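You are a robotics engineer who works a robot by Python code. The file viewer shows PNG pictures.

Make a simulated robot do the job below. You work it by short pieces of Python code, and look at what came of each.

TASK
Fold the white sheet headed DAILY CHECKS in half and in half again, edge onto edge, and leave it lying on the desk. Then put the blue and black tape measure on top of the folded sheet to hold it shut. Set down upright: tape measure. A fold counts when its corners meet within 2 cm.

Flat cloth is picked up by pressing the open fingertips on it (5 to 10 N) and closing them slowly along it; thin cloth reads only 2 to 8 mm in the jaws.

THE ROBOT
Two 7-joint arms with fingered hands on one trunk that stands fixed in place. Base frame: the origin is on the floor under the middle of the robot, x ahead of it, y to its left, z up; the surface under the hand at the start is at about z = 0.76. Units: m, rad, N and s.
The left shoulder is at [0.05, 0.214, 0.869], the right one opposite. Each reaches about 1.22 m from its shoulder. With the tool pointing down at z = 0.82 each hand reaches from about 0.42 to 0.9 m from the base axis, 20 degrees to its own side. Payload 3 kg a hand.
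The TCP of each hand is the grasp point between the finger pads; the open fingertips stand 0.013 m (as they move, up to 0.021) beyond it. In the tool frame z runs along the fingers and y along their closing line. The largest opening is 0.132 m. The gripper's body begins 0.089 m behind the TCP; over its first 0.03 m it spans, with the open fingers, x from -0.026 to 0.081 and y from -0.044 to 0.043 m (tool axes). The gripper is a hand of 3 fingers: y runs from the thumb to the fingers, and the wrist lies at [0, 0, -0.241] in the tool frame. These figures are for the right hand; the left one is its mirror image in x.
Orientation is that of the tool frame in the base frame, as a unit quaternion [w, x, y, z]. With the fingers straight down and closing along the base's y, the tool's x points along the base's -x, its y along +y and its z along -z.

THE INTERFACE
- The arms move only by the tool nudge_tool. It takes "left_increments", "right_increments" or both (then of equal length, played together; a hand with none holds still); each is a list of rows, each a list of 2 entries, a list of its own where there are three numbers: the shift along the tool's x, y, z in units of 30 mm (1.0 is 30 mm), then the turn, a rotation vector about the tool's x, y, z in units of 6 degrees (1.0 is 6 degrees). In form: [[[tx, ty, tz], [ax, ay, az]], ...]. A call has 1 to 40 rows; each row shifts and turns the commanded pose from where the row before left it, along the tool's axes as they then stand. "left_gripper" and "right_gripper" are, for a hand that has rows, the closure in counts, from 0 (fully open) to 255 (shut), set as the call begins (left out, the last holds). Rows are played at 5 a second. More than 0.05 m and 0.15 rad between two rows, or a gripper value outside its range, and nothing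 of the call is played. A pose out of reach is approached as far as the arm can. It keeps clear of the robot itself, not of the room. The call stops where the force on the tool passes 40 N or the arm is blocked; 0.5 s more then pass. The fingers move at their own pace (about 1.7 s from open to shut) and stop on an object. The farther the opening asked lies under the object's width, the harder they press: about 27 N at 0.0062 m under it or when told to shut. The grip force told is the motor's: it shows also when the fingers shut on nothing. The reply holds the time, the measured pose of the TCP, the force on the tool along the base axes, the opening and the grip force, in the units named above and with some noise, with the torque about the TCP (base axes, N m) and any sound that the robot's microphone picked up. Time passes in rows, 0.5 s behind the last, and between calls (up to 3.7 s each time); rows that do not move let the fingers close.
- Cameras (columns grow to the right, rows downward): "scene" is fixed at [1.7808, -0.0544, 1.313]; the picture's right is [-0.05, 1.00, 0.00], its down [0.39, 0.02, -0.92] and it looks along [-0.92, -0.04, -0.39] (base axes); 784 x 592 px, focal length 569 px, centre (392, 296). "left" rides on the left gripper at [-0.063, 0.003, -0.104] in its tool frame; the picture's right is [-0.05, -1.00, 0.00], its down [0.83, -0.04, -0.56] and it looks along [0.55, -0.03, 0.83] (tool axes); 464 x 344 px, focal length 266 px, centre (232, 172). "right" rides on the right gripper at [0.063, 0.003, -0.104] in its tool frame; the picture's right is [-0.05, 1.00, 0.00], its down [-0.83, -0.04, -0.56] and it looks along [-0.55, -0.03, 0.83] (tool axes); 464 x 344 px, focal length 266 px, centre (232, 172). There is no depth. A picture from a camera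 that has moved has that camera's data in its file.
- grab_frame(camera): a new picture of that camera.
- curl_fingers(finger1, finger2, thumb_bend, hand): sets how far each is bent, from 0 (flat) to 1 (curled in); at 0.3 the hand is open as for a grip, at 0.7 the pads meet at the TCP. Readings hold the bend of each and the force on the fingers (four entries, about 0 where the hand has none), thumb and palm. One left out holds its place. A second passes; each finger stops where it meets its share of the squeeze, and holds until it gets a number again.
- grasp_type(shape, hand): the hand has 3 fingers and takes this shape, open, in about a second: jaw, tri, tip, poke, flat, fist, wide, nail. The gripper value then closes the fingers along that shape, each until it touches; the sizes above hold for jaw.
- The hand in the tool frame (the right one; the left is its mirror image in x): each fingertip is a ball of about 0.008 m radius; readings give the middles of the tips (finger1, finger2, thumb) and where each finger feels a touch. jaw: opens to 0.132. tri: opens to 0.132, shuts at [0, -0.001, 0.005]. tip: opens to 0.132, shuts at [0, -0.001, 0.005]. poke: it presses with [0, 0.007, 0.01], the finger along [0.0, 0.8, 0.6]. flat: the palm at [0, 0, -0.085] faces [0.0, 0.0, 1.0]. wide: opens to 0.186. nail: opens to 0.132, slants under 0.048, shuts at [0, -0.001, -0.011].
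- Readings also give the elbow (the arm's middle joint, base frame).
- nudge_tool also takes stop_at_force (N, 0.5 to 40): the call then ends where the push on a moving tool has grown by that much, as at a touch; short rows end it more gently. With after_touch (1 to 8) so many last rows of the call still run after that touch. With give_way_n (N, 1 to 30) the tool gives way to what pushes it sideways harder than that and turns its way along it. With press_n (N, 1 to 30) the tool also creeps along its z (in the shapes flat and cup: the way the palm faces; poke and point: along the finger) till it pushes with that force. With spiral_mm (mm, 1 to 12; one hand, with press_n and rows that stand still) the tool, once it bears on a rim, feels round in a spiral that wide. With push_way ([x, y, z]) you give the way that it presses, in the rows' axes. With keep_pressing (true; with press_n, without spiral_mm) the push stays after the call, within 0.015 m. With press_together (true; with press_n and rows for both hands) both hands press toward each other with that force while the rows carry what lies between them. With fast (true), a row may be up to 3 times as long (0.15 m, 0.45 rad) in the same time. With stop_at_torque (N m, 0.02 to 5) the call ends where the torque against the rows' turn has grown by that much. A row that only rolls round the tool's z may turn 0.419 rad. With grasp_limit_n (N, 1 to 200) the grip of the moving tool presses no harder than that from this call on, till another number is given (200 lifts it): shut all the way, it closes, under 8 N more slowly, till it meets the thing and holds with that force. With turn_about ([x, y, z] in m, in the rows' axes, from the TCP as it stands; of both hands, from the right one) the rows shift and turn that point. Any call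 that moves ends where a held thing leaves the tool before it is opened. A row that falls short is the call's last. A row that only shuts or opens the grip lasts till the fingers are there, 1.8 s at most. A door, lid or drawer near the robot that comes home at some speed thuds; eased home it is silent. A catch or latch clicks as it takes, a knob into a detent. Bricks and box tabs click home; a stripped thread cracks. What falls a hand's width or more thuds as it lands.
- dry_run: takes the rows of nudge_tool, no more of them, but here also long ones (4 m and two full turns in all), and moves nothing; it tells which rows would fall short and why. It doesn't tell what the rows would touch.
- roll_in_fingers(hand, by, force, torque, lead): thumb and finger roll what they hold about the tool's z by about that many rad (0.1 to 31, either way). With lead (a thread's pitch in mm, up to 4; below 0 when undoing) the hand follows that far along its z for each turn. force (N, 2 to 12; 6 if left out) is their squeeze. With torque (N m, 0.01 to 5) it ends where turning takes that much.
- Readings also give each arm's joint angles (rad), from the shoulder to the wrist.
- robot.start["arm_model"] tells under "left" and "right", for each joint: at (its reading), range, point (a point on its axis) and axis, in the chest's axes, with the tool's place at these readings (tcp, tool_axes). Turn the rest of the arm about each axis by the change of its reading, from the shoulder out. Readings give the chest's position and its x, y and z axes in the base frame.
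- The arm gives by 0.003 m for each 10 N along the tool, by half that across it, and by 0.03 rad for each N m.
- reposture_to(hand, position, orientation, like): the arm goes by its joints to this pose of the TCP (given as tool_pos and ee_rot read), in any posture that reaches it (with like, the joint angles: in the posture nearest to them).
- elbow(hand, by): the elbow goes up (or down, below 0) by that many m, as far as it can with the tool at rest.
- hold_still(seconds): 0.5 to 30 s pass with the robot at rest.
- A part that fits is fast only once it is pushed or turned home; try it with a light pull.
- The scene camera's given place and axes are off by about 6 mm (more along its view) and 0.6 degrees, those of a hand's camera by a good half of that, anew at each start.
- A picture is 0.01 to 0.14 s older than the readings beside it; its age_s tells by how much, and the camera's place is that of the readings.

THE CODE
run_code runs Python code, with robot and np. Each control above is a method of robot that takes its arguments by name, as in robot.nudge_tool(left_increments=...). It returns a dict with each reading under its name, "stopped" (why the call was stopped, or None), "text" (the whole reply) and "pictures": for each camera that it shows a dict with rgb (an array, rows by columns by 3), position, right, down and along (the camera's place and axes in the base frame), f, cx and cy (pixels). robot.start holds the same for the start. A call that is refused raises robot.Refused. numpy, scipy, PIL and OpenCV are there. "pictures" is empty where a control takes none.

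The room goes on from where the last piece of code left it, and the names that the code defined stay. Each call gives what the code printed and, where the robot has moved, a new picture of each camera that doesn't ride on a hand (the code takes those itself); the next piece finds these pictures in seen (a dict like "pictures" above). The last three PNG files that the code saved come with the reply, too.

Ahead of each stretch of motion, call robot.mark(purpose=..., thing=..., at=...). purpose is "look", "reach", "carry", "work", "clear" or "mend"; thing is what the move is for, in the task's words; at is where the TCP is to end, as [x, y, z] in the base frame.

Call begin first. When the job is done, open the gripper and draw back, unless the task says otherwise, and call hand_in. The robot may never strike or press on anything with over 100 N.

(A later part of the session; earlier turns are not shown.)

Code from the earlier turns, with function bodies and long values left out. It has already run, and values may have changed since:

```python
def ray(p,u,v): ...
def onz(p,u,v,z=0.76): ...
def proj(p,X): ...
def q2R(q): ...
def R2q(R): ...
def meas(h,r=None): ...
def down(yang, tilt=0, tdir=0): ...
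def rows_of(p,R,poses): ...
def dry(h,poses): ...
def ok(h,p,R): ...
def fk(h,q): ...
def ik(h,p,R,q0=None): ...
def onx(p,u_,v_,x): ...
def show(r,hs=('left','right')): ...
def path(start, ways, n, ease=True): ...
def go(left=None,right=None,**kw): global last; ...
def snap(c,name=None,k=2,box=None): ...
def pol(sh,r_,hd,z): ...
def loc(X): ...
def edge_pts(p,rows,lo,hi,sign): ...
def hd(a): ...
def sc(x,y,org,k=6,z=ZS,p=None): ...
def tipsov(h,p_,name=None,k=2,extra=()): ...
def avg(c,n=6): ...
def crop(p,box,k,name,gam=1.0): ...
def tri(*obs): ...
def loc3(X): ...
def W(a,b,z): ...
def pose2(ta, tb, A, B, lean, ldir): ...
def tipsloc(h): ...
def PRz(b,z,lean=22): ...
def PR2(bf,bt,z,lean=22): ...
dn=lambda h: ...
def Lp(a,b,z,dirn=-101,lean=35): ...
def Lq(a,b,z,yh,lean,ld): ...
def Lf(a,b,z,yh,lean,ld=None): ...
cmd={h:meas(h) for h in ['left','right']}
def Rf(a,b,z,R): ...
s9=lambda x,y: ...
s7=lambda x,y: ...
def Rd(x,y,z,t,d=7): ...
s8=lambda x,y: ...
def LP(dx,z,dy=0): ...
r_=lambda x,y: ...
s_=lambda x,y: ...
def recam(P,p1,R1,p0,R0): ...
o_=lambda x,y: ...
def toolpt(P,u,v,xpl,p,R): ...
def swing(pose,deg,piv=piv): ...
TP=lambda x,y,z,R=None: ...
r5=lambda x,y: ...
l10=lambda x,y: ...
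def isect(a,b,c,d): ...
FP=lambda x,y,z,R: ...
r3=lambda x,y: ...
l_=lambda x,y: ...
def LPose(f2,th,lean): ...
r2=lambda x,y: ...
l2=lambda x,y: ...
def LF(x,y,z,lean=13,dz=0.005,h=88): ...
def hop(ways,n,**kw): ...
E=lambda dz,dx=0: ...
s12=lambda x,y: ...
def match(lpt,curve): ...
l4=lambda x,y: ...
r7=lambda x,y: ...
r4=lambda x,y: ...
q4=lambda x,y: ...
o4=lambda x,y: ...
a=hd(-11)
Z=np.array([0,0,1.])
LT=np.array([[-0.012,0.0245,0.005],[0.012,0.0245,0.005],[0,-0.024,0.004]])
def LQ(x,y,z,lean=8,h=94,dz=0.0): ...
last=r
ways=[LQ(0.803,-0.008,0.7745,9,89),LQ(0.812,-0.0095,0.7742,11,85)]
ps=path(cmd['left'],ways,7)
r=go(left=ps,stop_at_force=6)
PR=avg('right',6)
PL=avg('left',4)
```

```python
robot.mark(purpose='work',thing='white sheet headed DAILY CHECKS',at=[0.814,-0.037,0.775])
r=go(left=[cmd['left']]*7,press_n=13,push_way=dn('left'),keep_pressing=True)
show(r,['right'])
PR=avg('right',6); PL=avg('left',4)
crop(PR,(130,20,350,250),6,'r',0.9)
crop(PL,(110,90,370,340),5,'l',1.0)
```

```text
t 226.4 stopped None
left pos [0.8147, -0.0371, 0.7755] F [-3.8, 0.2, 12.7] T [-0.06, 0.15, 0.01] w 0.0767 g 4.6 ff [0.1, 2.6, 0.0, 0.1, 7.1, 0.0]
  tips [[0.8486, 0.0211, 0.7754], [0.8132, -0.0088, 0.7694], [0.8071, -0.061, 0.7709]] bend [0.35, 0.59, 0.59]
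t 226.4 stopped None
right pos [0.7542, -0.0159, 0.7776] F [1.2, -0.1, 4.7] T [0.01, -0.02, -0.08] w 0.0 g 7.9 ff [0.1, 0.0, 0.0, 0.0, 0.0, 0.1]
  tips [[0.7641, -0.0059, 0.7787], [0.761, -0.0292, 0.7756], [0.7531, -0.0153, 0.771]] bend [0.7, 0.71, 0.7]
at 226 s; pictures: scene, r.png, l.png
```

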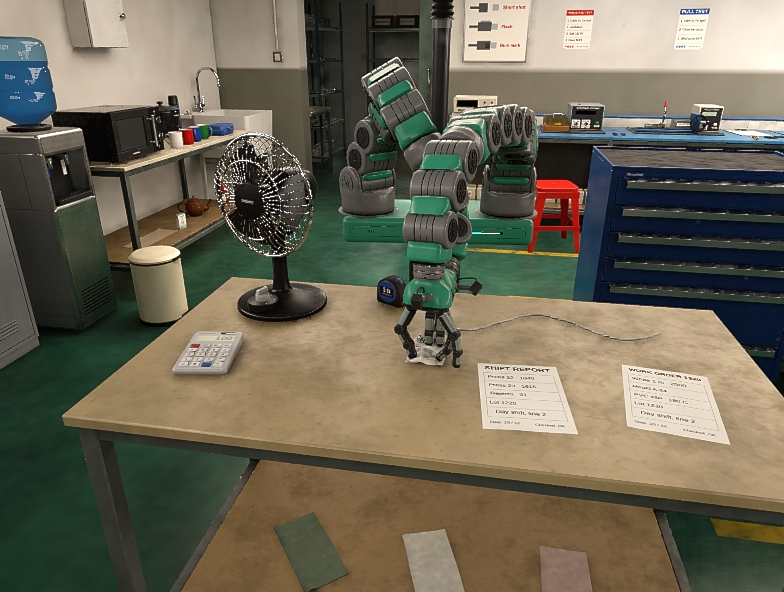

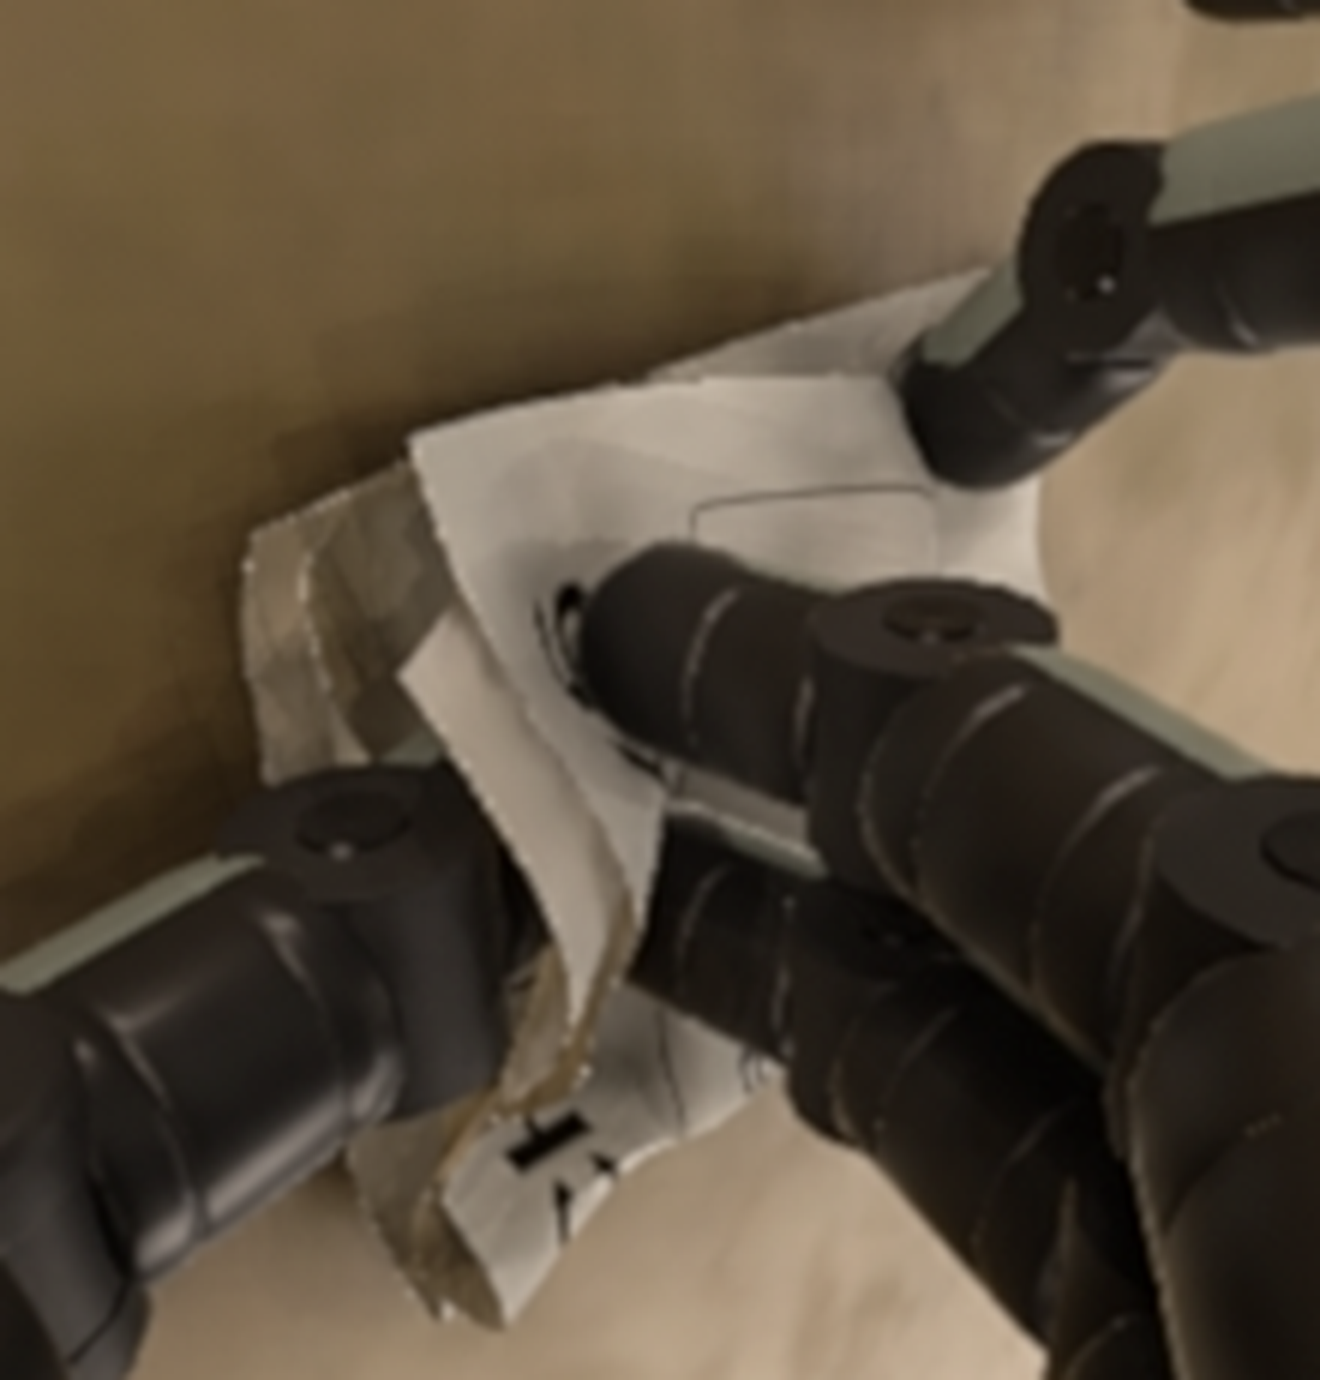

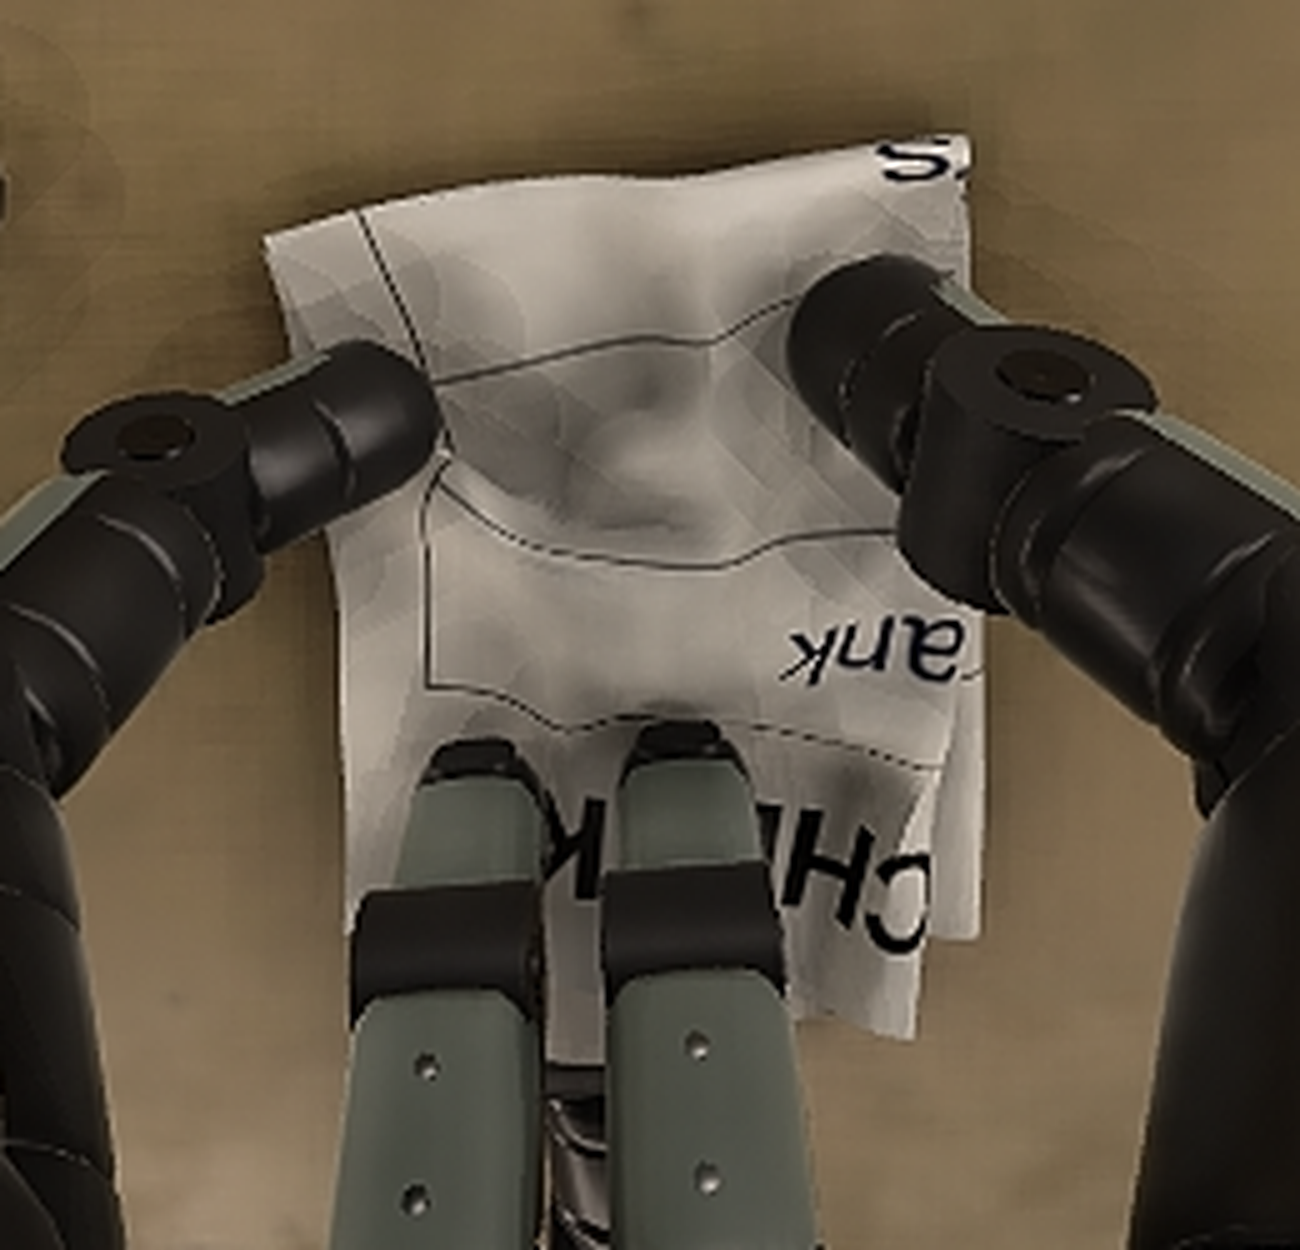

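```python
def pr(x,y): return (130+x/6,20+y/6)
def pl(x,y): return (110+x/5,90+y/5)
for nm,px,zs in [('foot',pr(250,533),[0.761,0.765]),('leaf corner',pr(305,600),[0.764,0.768]),('outer',pr(410,440),[0.774,0.778,0.783]),('inner',pr(400,678),[0.774,0.778,0.783])]:
    print(nm,[np.round(onz(PR,px[0],px[1],z),4).tolist() for z in zs])
print('frame x2',tri((PR,*pr(933,500)),(PL,*pl(442,482))))
print('frame x3',tri((PR,*pr(695,512)),(PL,*pl(428,686))))
print('flap crease',tri((PR,*pr(503,1328)),(PL,*pl(914,1040))))
print('foot crease',tri((PR,*pr(440,1320)),(PL,*pl(978,938))))
print('frame x1',onz(PL,*pl(432,383),0.763))
print(last['left_touch'],last['right_touch'] if 'right_touch' in last else None)
crop(PR,(255,55,325,125),16,'r',1.0)
crop(PL,(160,140,240,220),14,'l',1.0)
PS=avg('scene',6); crop(PS,(395,325,465,380),14,'s',1.0)
```

```text
foot [[0.7426, 0.0127, 0.761], [0.7407, 0.0146, 0.765]]
leaf corner [[0.7432, 0.008, 0.764], [0.7412, 0.0102, 0.768]]
outer [[0.7485, 0.0189, 0.774], [0.746, 0.0208, 0.778], [0.7428, 0.0232, 0.783]]
inner [[0.7426, 0.0052, 0.774], [0.7404, 0.0078, 0.778], [0.7375, 0.011, 0.783]]
frame x2 (array([ 0.805 , -0.0158,  0.7677]), [array([-0.9,  2.9]), array([-3.1, -0.9])])
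frame x3 (array([ 0.7794, -0.005 ,  0.7635]), [array([-0.6,  2.7]), array([-2.3, -0.7])])
flap crease (array([ 0.73  , -0.0487,  0.7785]), [array([0.1, 0.6]), array([-0.4, -0.4])])
foot crease (array([ 0.7301, -0.0586,  0.7661]), [array([0.1, 0.5]), array([-0.4, -0.3])])
frame x1 [ 0.8131 -0.0184  0.763 ]
[None, [0.0161, 0.0246, 0.0137], [0.0049, -0.0285, 0.0129]] None
at 226 s; pictures: r.png, l.png, s.png
```

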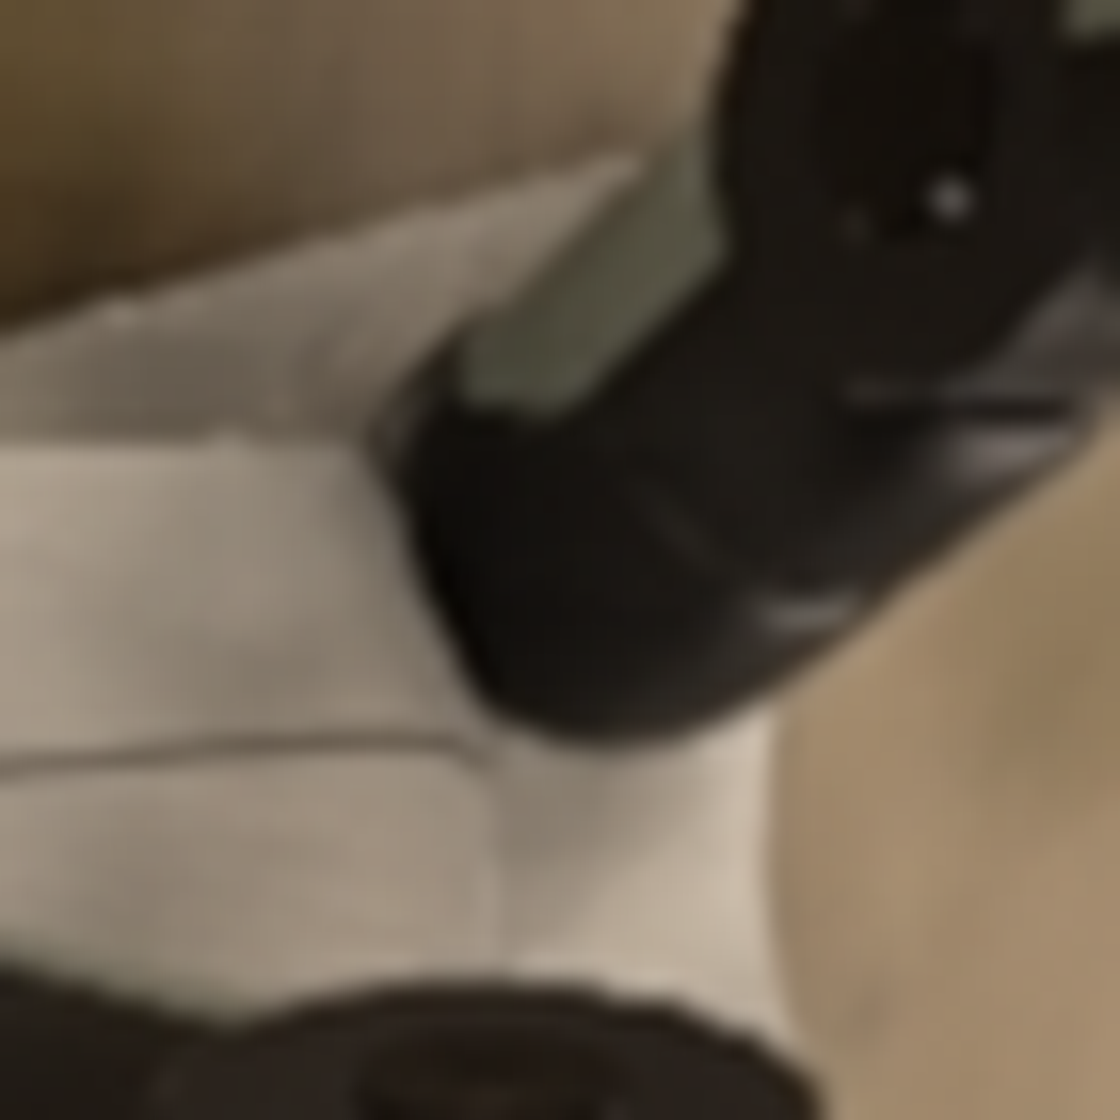

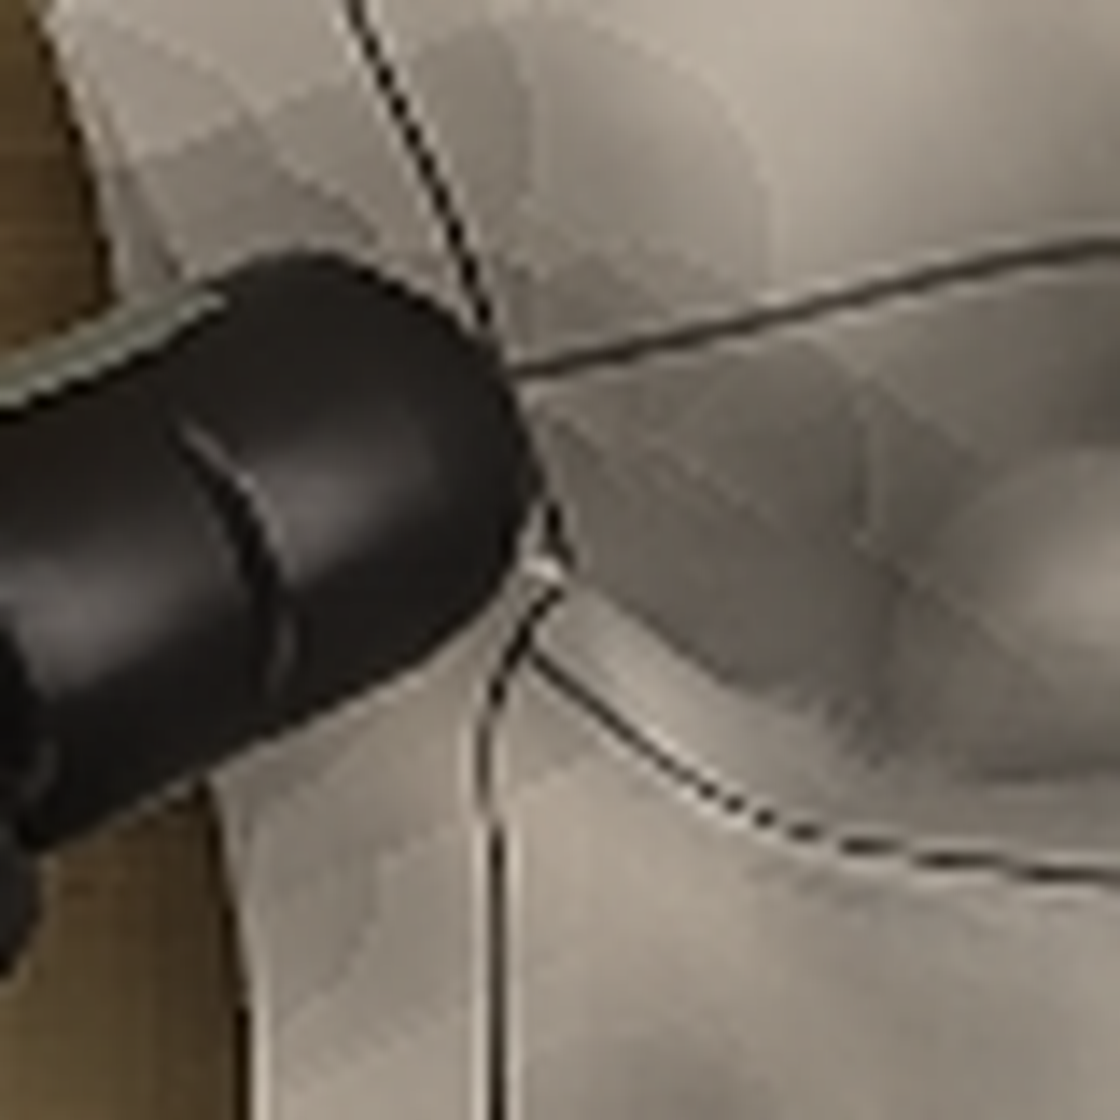

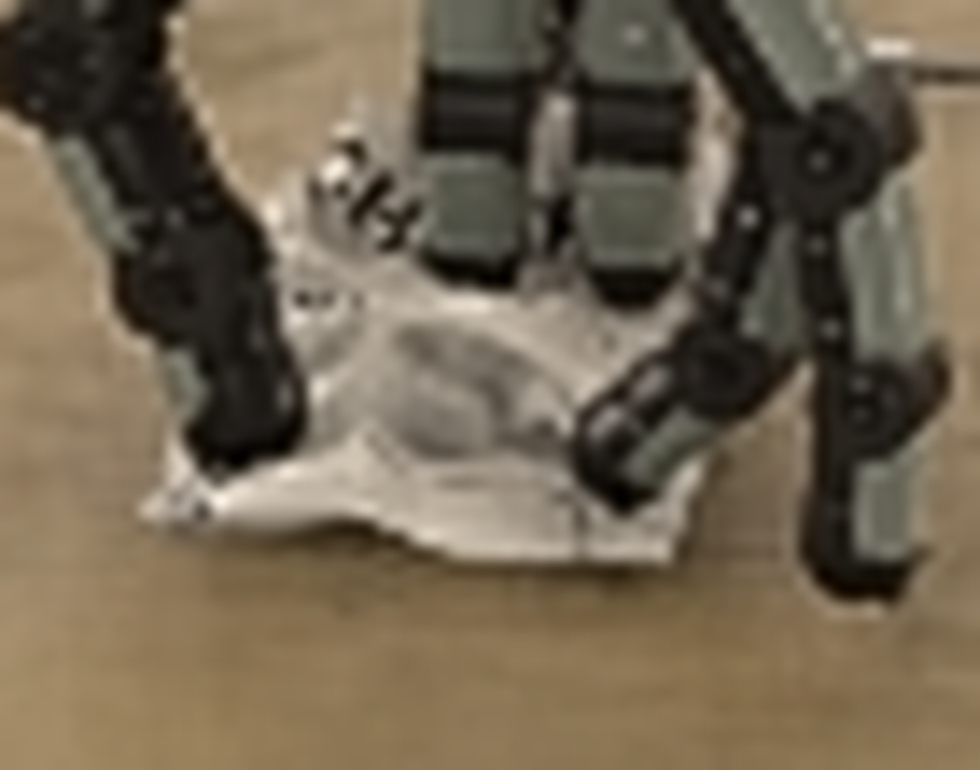

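```python
robot.mark(purpose='clear',thing='white sheet headed DAILY CHECKS',at=[0.712,-0.008,0.785])
r=robot.curl_fingers(finger1=0.64,finger2=0.64,hand='right'); last=r
show(r)
PR=avg('right',6); PL=avg('left',4)
crop(PR,(130,20,350,250),6,'r',0.9)
crop(PL,(110,90,370,340),5,'l',1.0)
```

```text
t 227.7 stopped None
left pos [0.8148, -0.0371, 0.7755] F [-2.8, 0.4, 13.0] T [-0.09, 0.15, -0.05] w 0.0767 g 5.3 ff [0.1, 2.5, 0.0, 0.0, 7.8, 0.0]
  tips [[0.8487, 0.0211, 0.7754], [0.8133, -0.0088, 0.7694], [0.8072, -0.061, 0.7709]] bend [0.35, 0.59, 0.59]
right pos [0.7547, -0.0161, 0.7749] F [-1.5, 0.4, 0.4] T [0.02, -0.01, -0.04] w 0.0039 g 0.1 ff [0.0, 0.0, 0.0, 0.1, 0.1, 0.0]
  tips [[0.7727, -0.0068, 0.7816], [0.767, -0.0314, 0.7809], [0.7577, -0.0164, 0.7777]] bend [0.64, 0.65, 0.7]
at 228 s; pictures: scene, r.png, l.png
```

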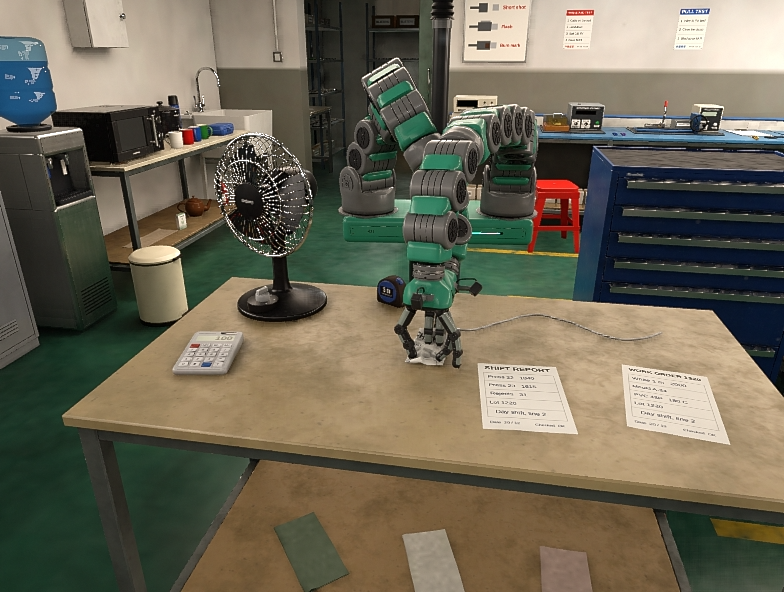

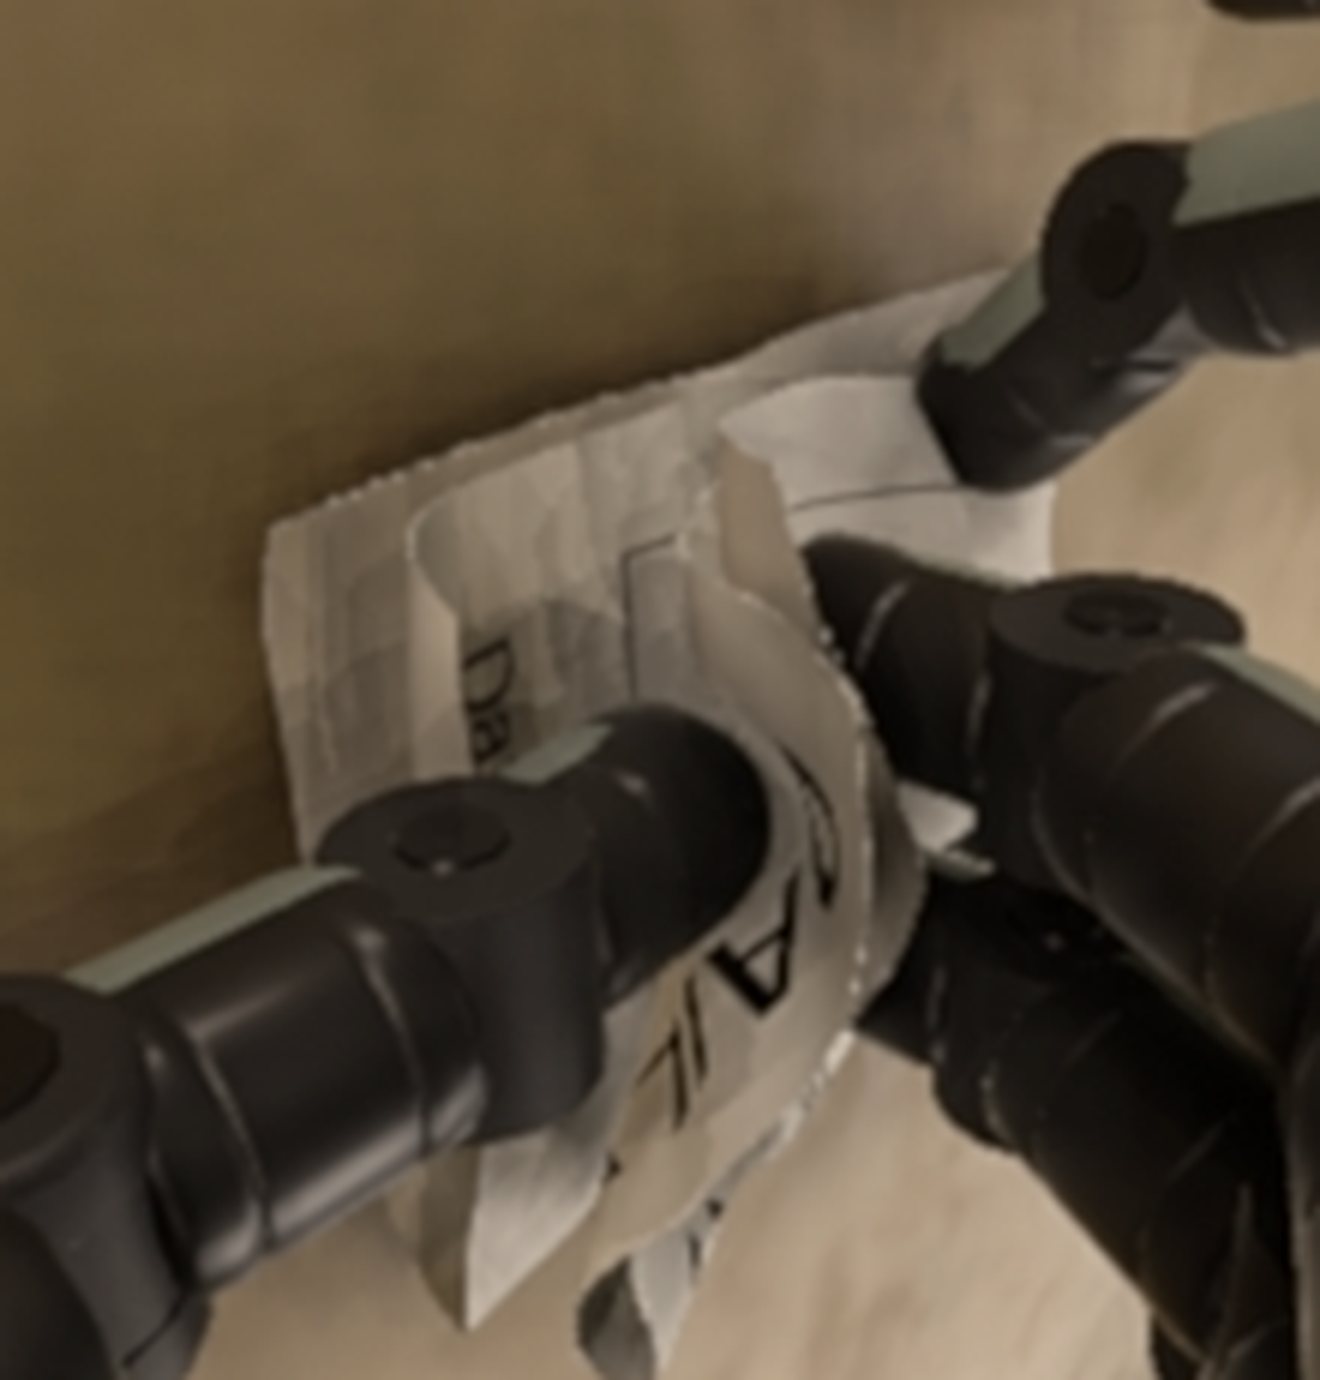

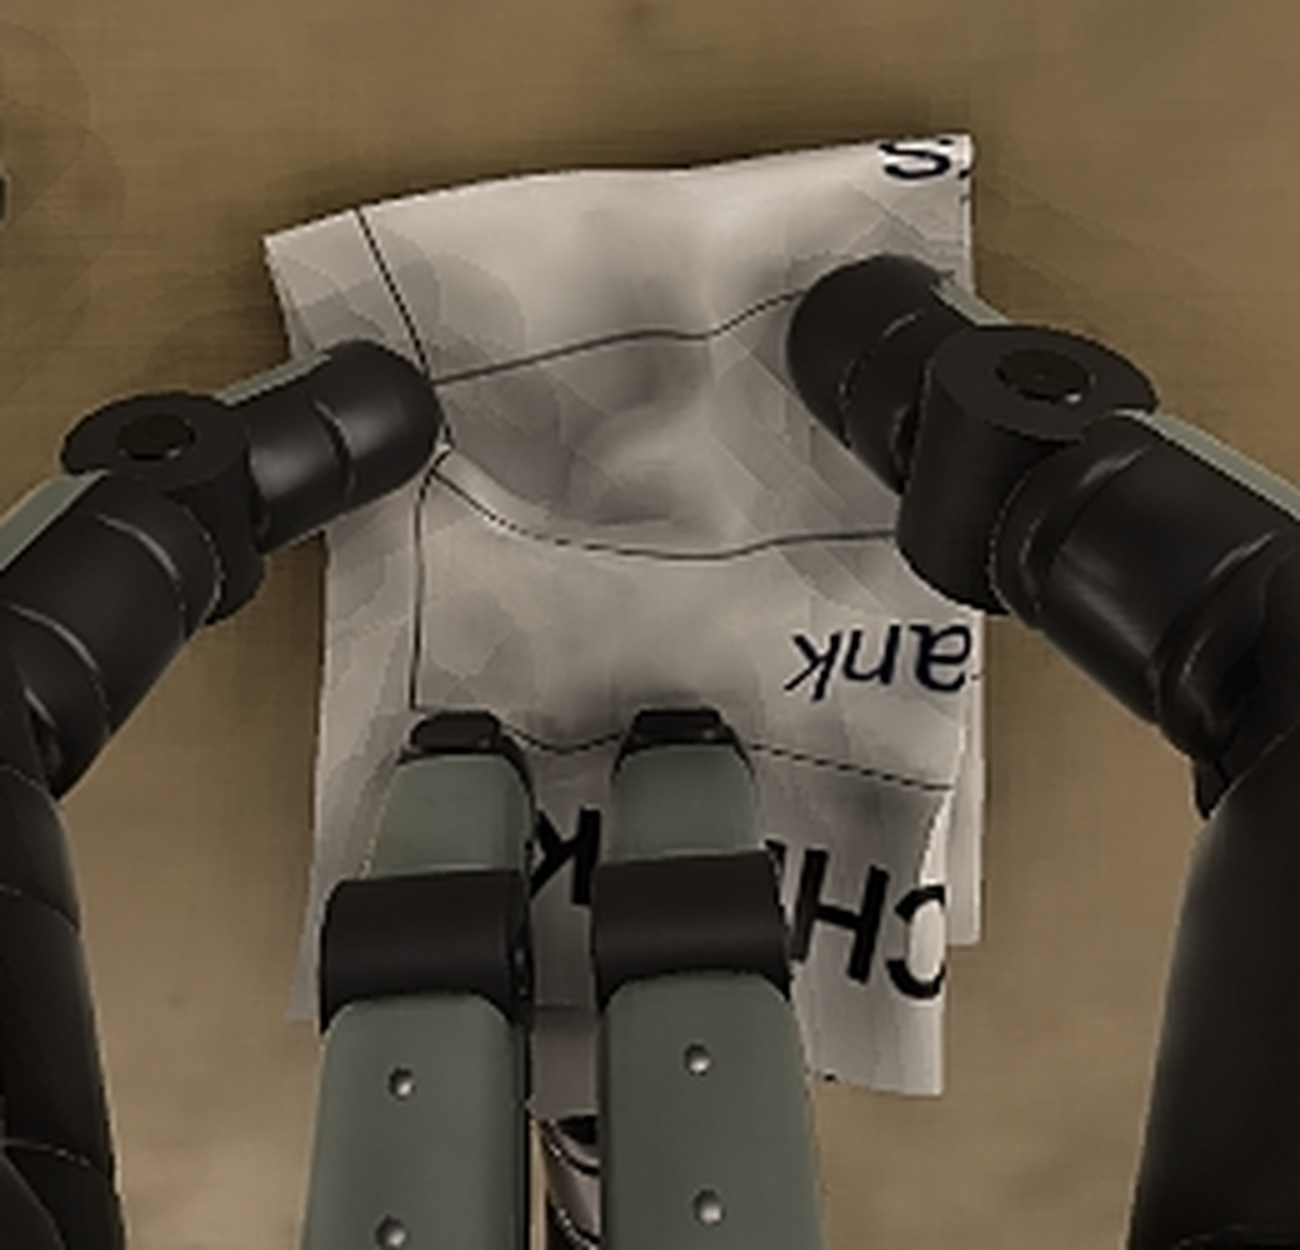

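```python
cmd['right']=meas('right'); p0,R0=cmd['right']
offs=[(-0.004,0.009),(-0.009,0.011),(-0.015,0.0115),(-0.022,0.012),(-0.030,0.013),(-0.040,0.018),(-0.050,0.027)]
ps=[(p0+dx*a+dz*Z,R0) for dx,dz in offs]
print('short' in dry('right',ps))
r=go(right=ps,right_gripper=215)
show(r,['left'])
PR=avg('right',6); PL=avg('left',4)
crop(PR,(170,20,390,250),6,'r',0.9)
crop(PL,(110,90,370,344),5,'l',1.0)
PS=avg('scene',6); crop(PS,(395,325,465,380),14,'s',1.0)
```

```text
False
t 229.7 stopped None
right pos [0.7045, -0.0069, 0.802] F [0.0, 0.1, -0.4] T [-0.03, 0.05, -0.05] w 0.0203 g 0.1 ff [0.1, 0.0, 0.0, 0.0, 0.0, 0.0]
  tips [[0.7234, 0.0023, 0.8115], [0.7182, -0.0218, 0.8107], [0.6938, -0.0048, 0.7848]] bend [0.64, 0.64, 0.63]
t 229.7 stopped None
left pos [0.8148, -0.0372, 0.7755] F [-3.9, 0.2, 12.7] T [-0.11, 0.16, -0.05] w 0.0766 g 5.7 ff [0.0, 2.9, 0.0, 0.0, 8.1, 0.1]
  tips [[0.8487, 0.021, 0.7754], [0.8133, -0.0089, 0.7694], [0.8072, -0.0611, 0.7709]] bend [0.35, 0.59, 0.59]
at 230 s; pictures: scene, r.png, l.png, s.png
```

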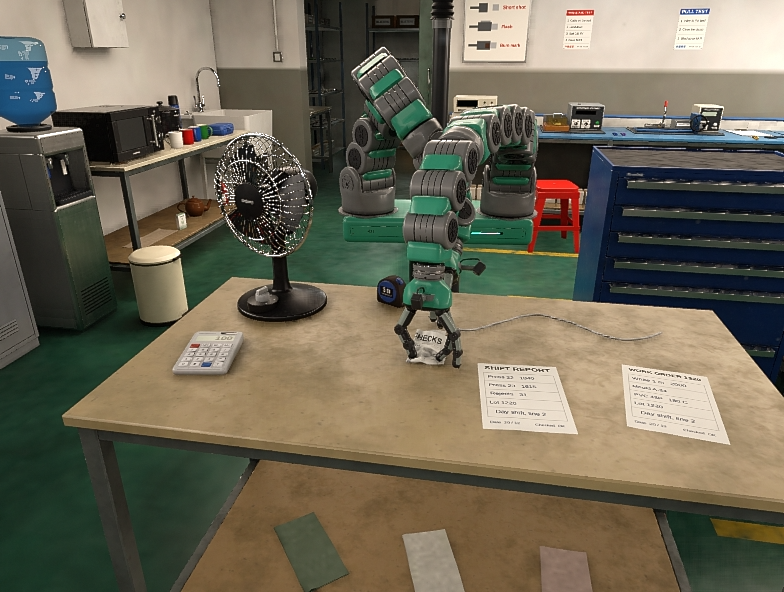

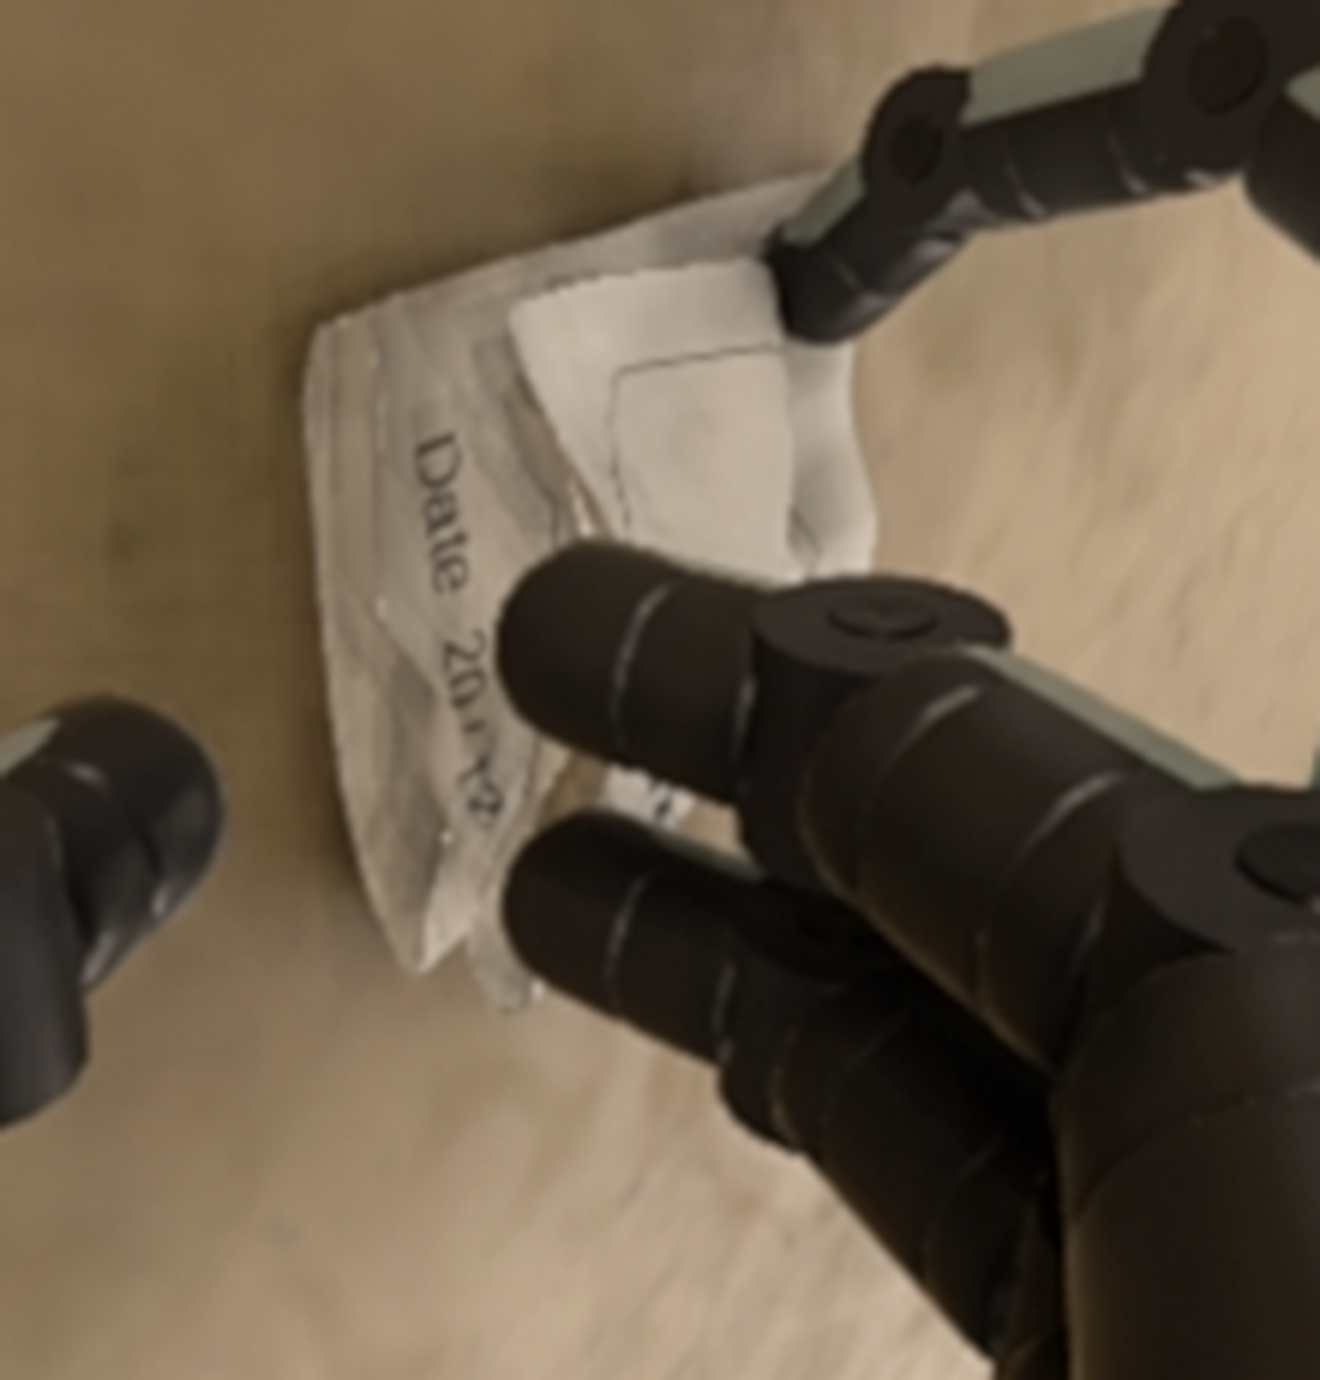

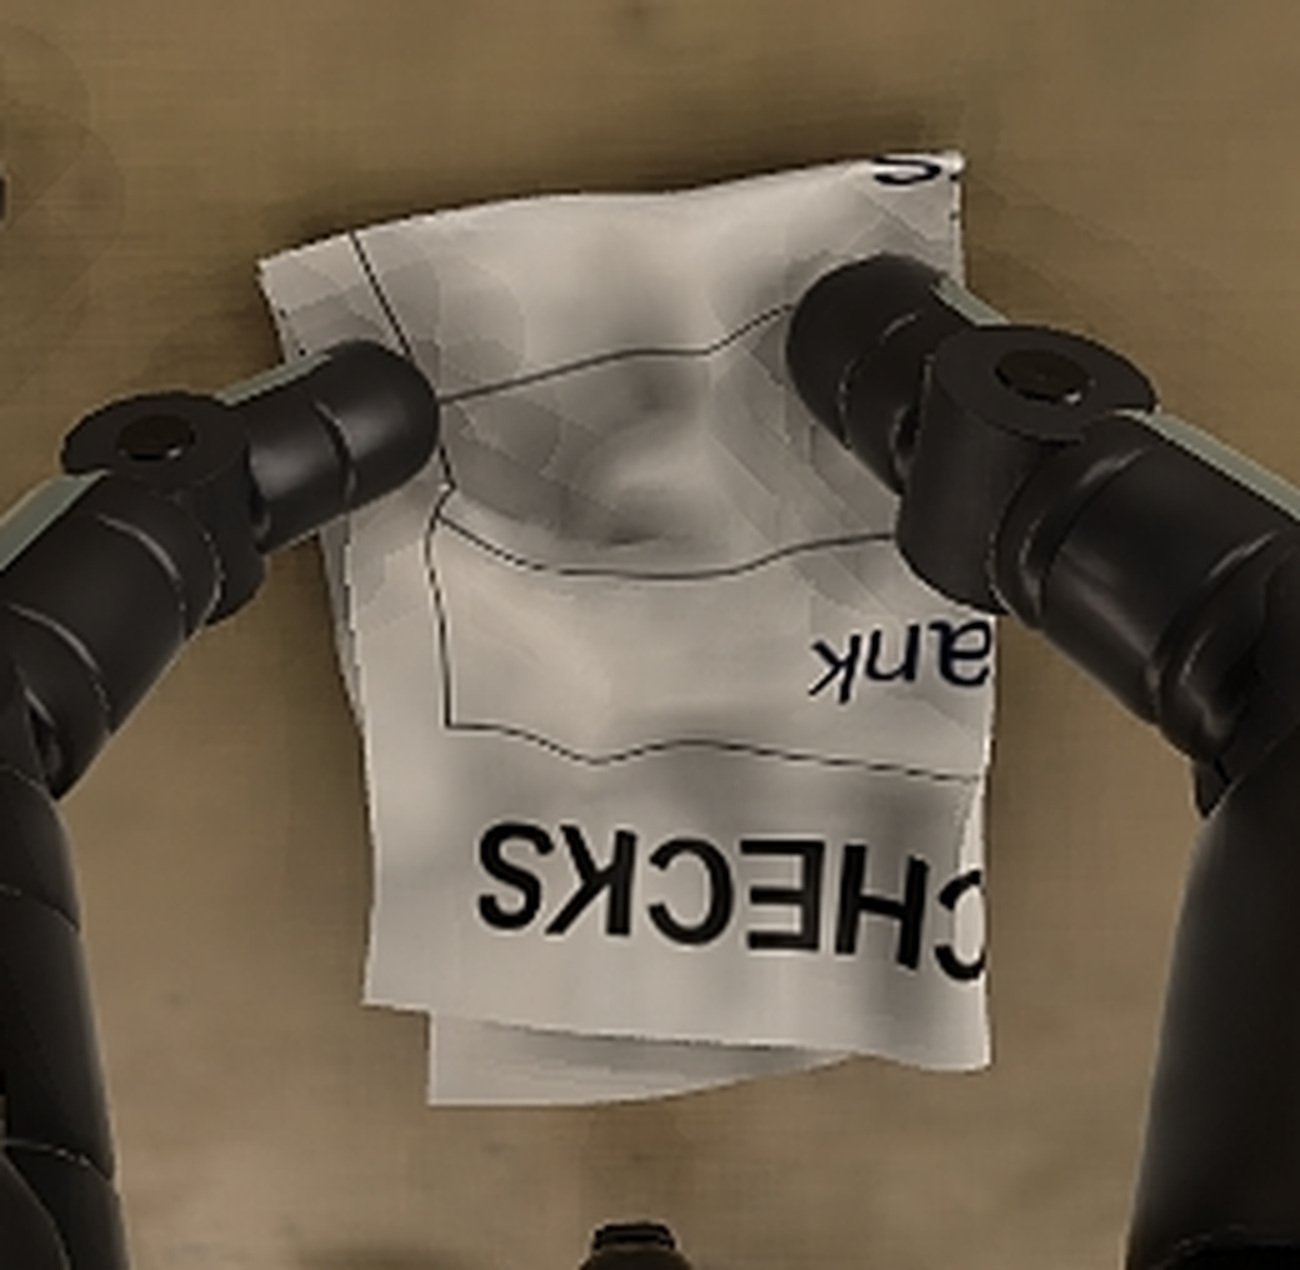

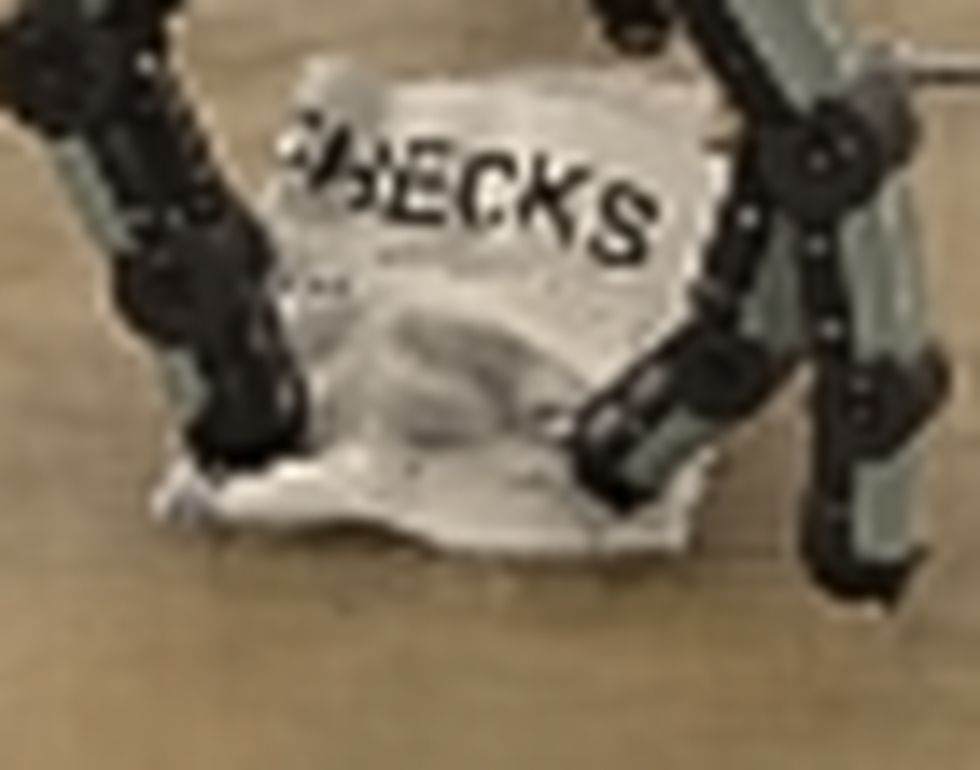

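```python
def pr(x,y): return (170+x/6,20+y/6)
print('foot',onz(PR,*pr(315,328),0.761),onz(PR,*pr(315,328),0.765))
print('leaf',onz(PR,*pr(375,360),0.764),onz(PR,*pr(375,360),0.77))
print('outer',tri((PR,*pr(510,308)),(PL,*pl(364,1003))))
print('inner ray',[onz(PL,*pl(430,1104),z).round(4) for z in (0.775,0.78,0.785,0.79)])
print('inner proj',[np.round(proj(PR,onz(PL,*pl(430,1104),z)),1) for z in (0.775,0.78,0.785,0.79)])
print('flap crease',tri((PR,*pr(540,1000)),(PL,*pl(989,1066))))
print('foot crease',onz(PR,*pr(422,973),0.765),onz(PR,*pr(422,973),0.772))
print('frame x2',tri((PR,*pr(788,352)),(PL,*pl(442,517))))
print('frame x3',tri((PR,*pr(617,373)),(PL,*pl(448,724))))
crop(PR,(210,55,290,135),15,'r',0.9)
```

```text
foot [0.7416 0.0136 0.761 ] [0.7384 0.0154 0.765 ]
leaf [0.7455 0.0093 0.764 ] [0.7404 0.0123 0.77  ]
outer (array([0.7498, 0.0117, 0.7773]), [array([-1. ,  4.5]), array([-4.1, -0.7])])
inner ray [array([0.7295, 0.0088, 0.775 ]), array([0.735, 0.006, 0.78 ]), array([0.7405, 0.0033, 0.785 ]), array([0.746 , 0.0005, 0.79  ])]
inner proj [array([226. ,  96.2]), array([240.9,  98.2]), array([255.6, 100.2]), array([270. , 102.1])]
flap crease (array([ 0.7326, -0.0556,  0.7851]), [array([0.3, 1.2]), array([-1.5, -1. ])])
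foot crease [ 0.7329 -0.0611  0.765 ] [ 0.7276 -0.0532  0.772 ]
frame x2 (array([ 0.8024, -0.015 ,  0.77  ]), [array([-0.9,  2.9]), array([-3.9, -0.7])])
frame x3 (array([ 0.7761, -0.0064,  0.7666]), [array([-0.6,  2.6]), array([-2.9, -0.6])])
at 230 s; pictures: r.png
```

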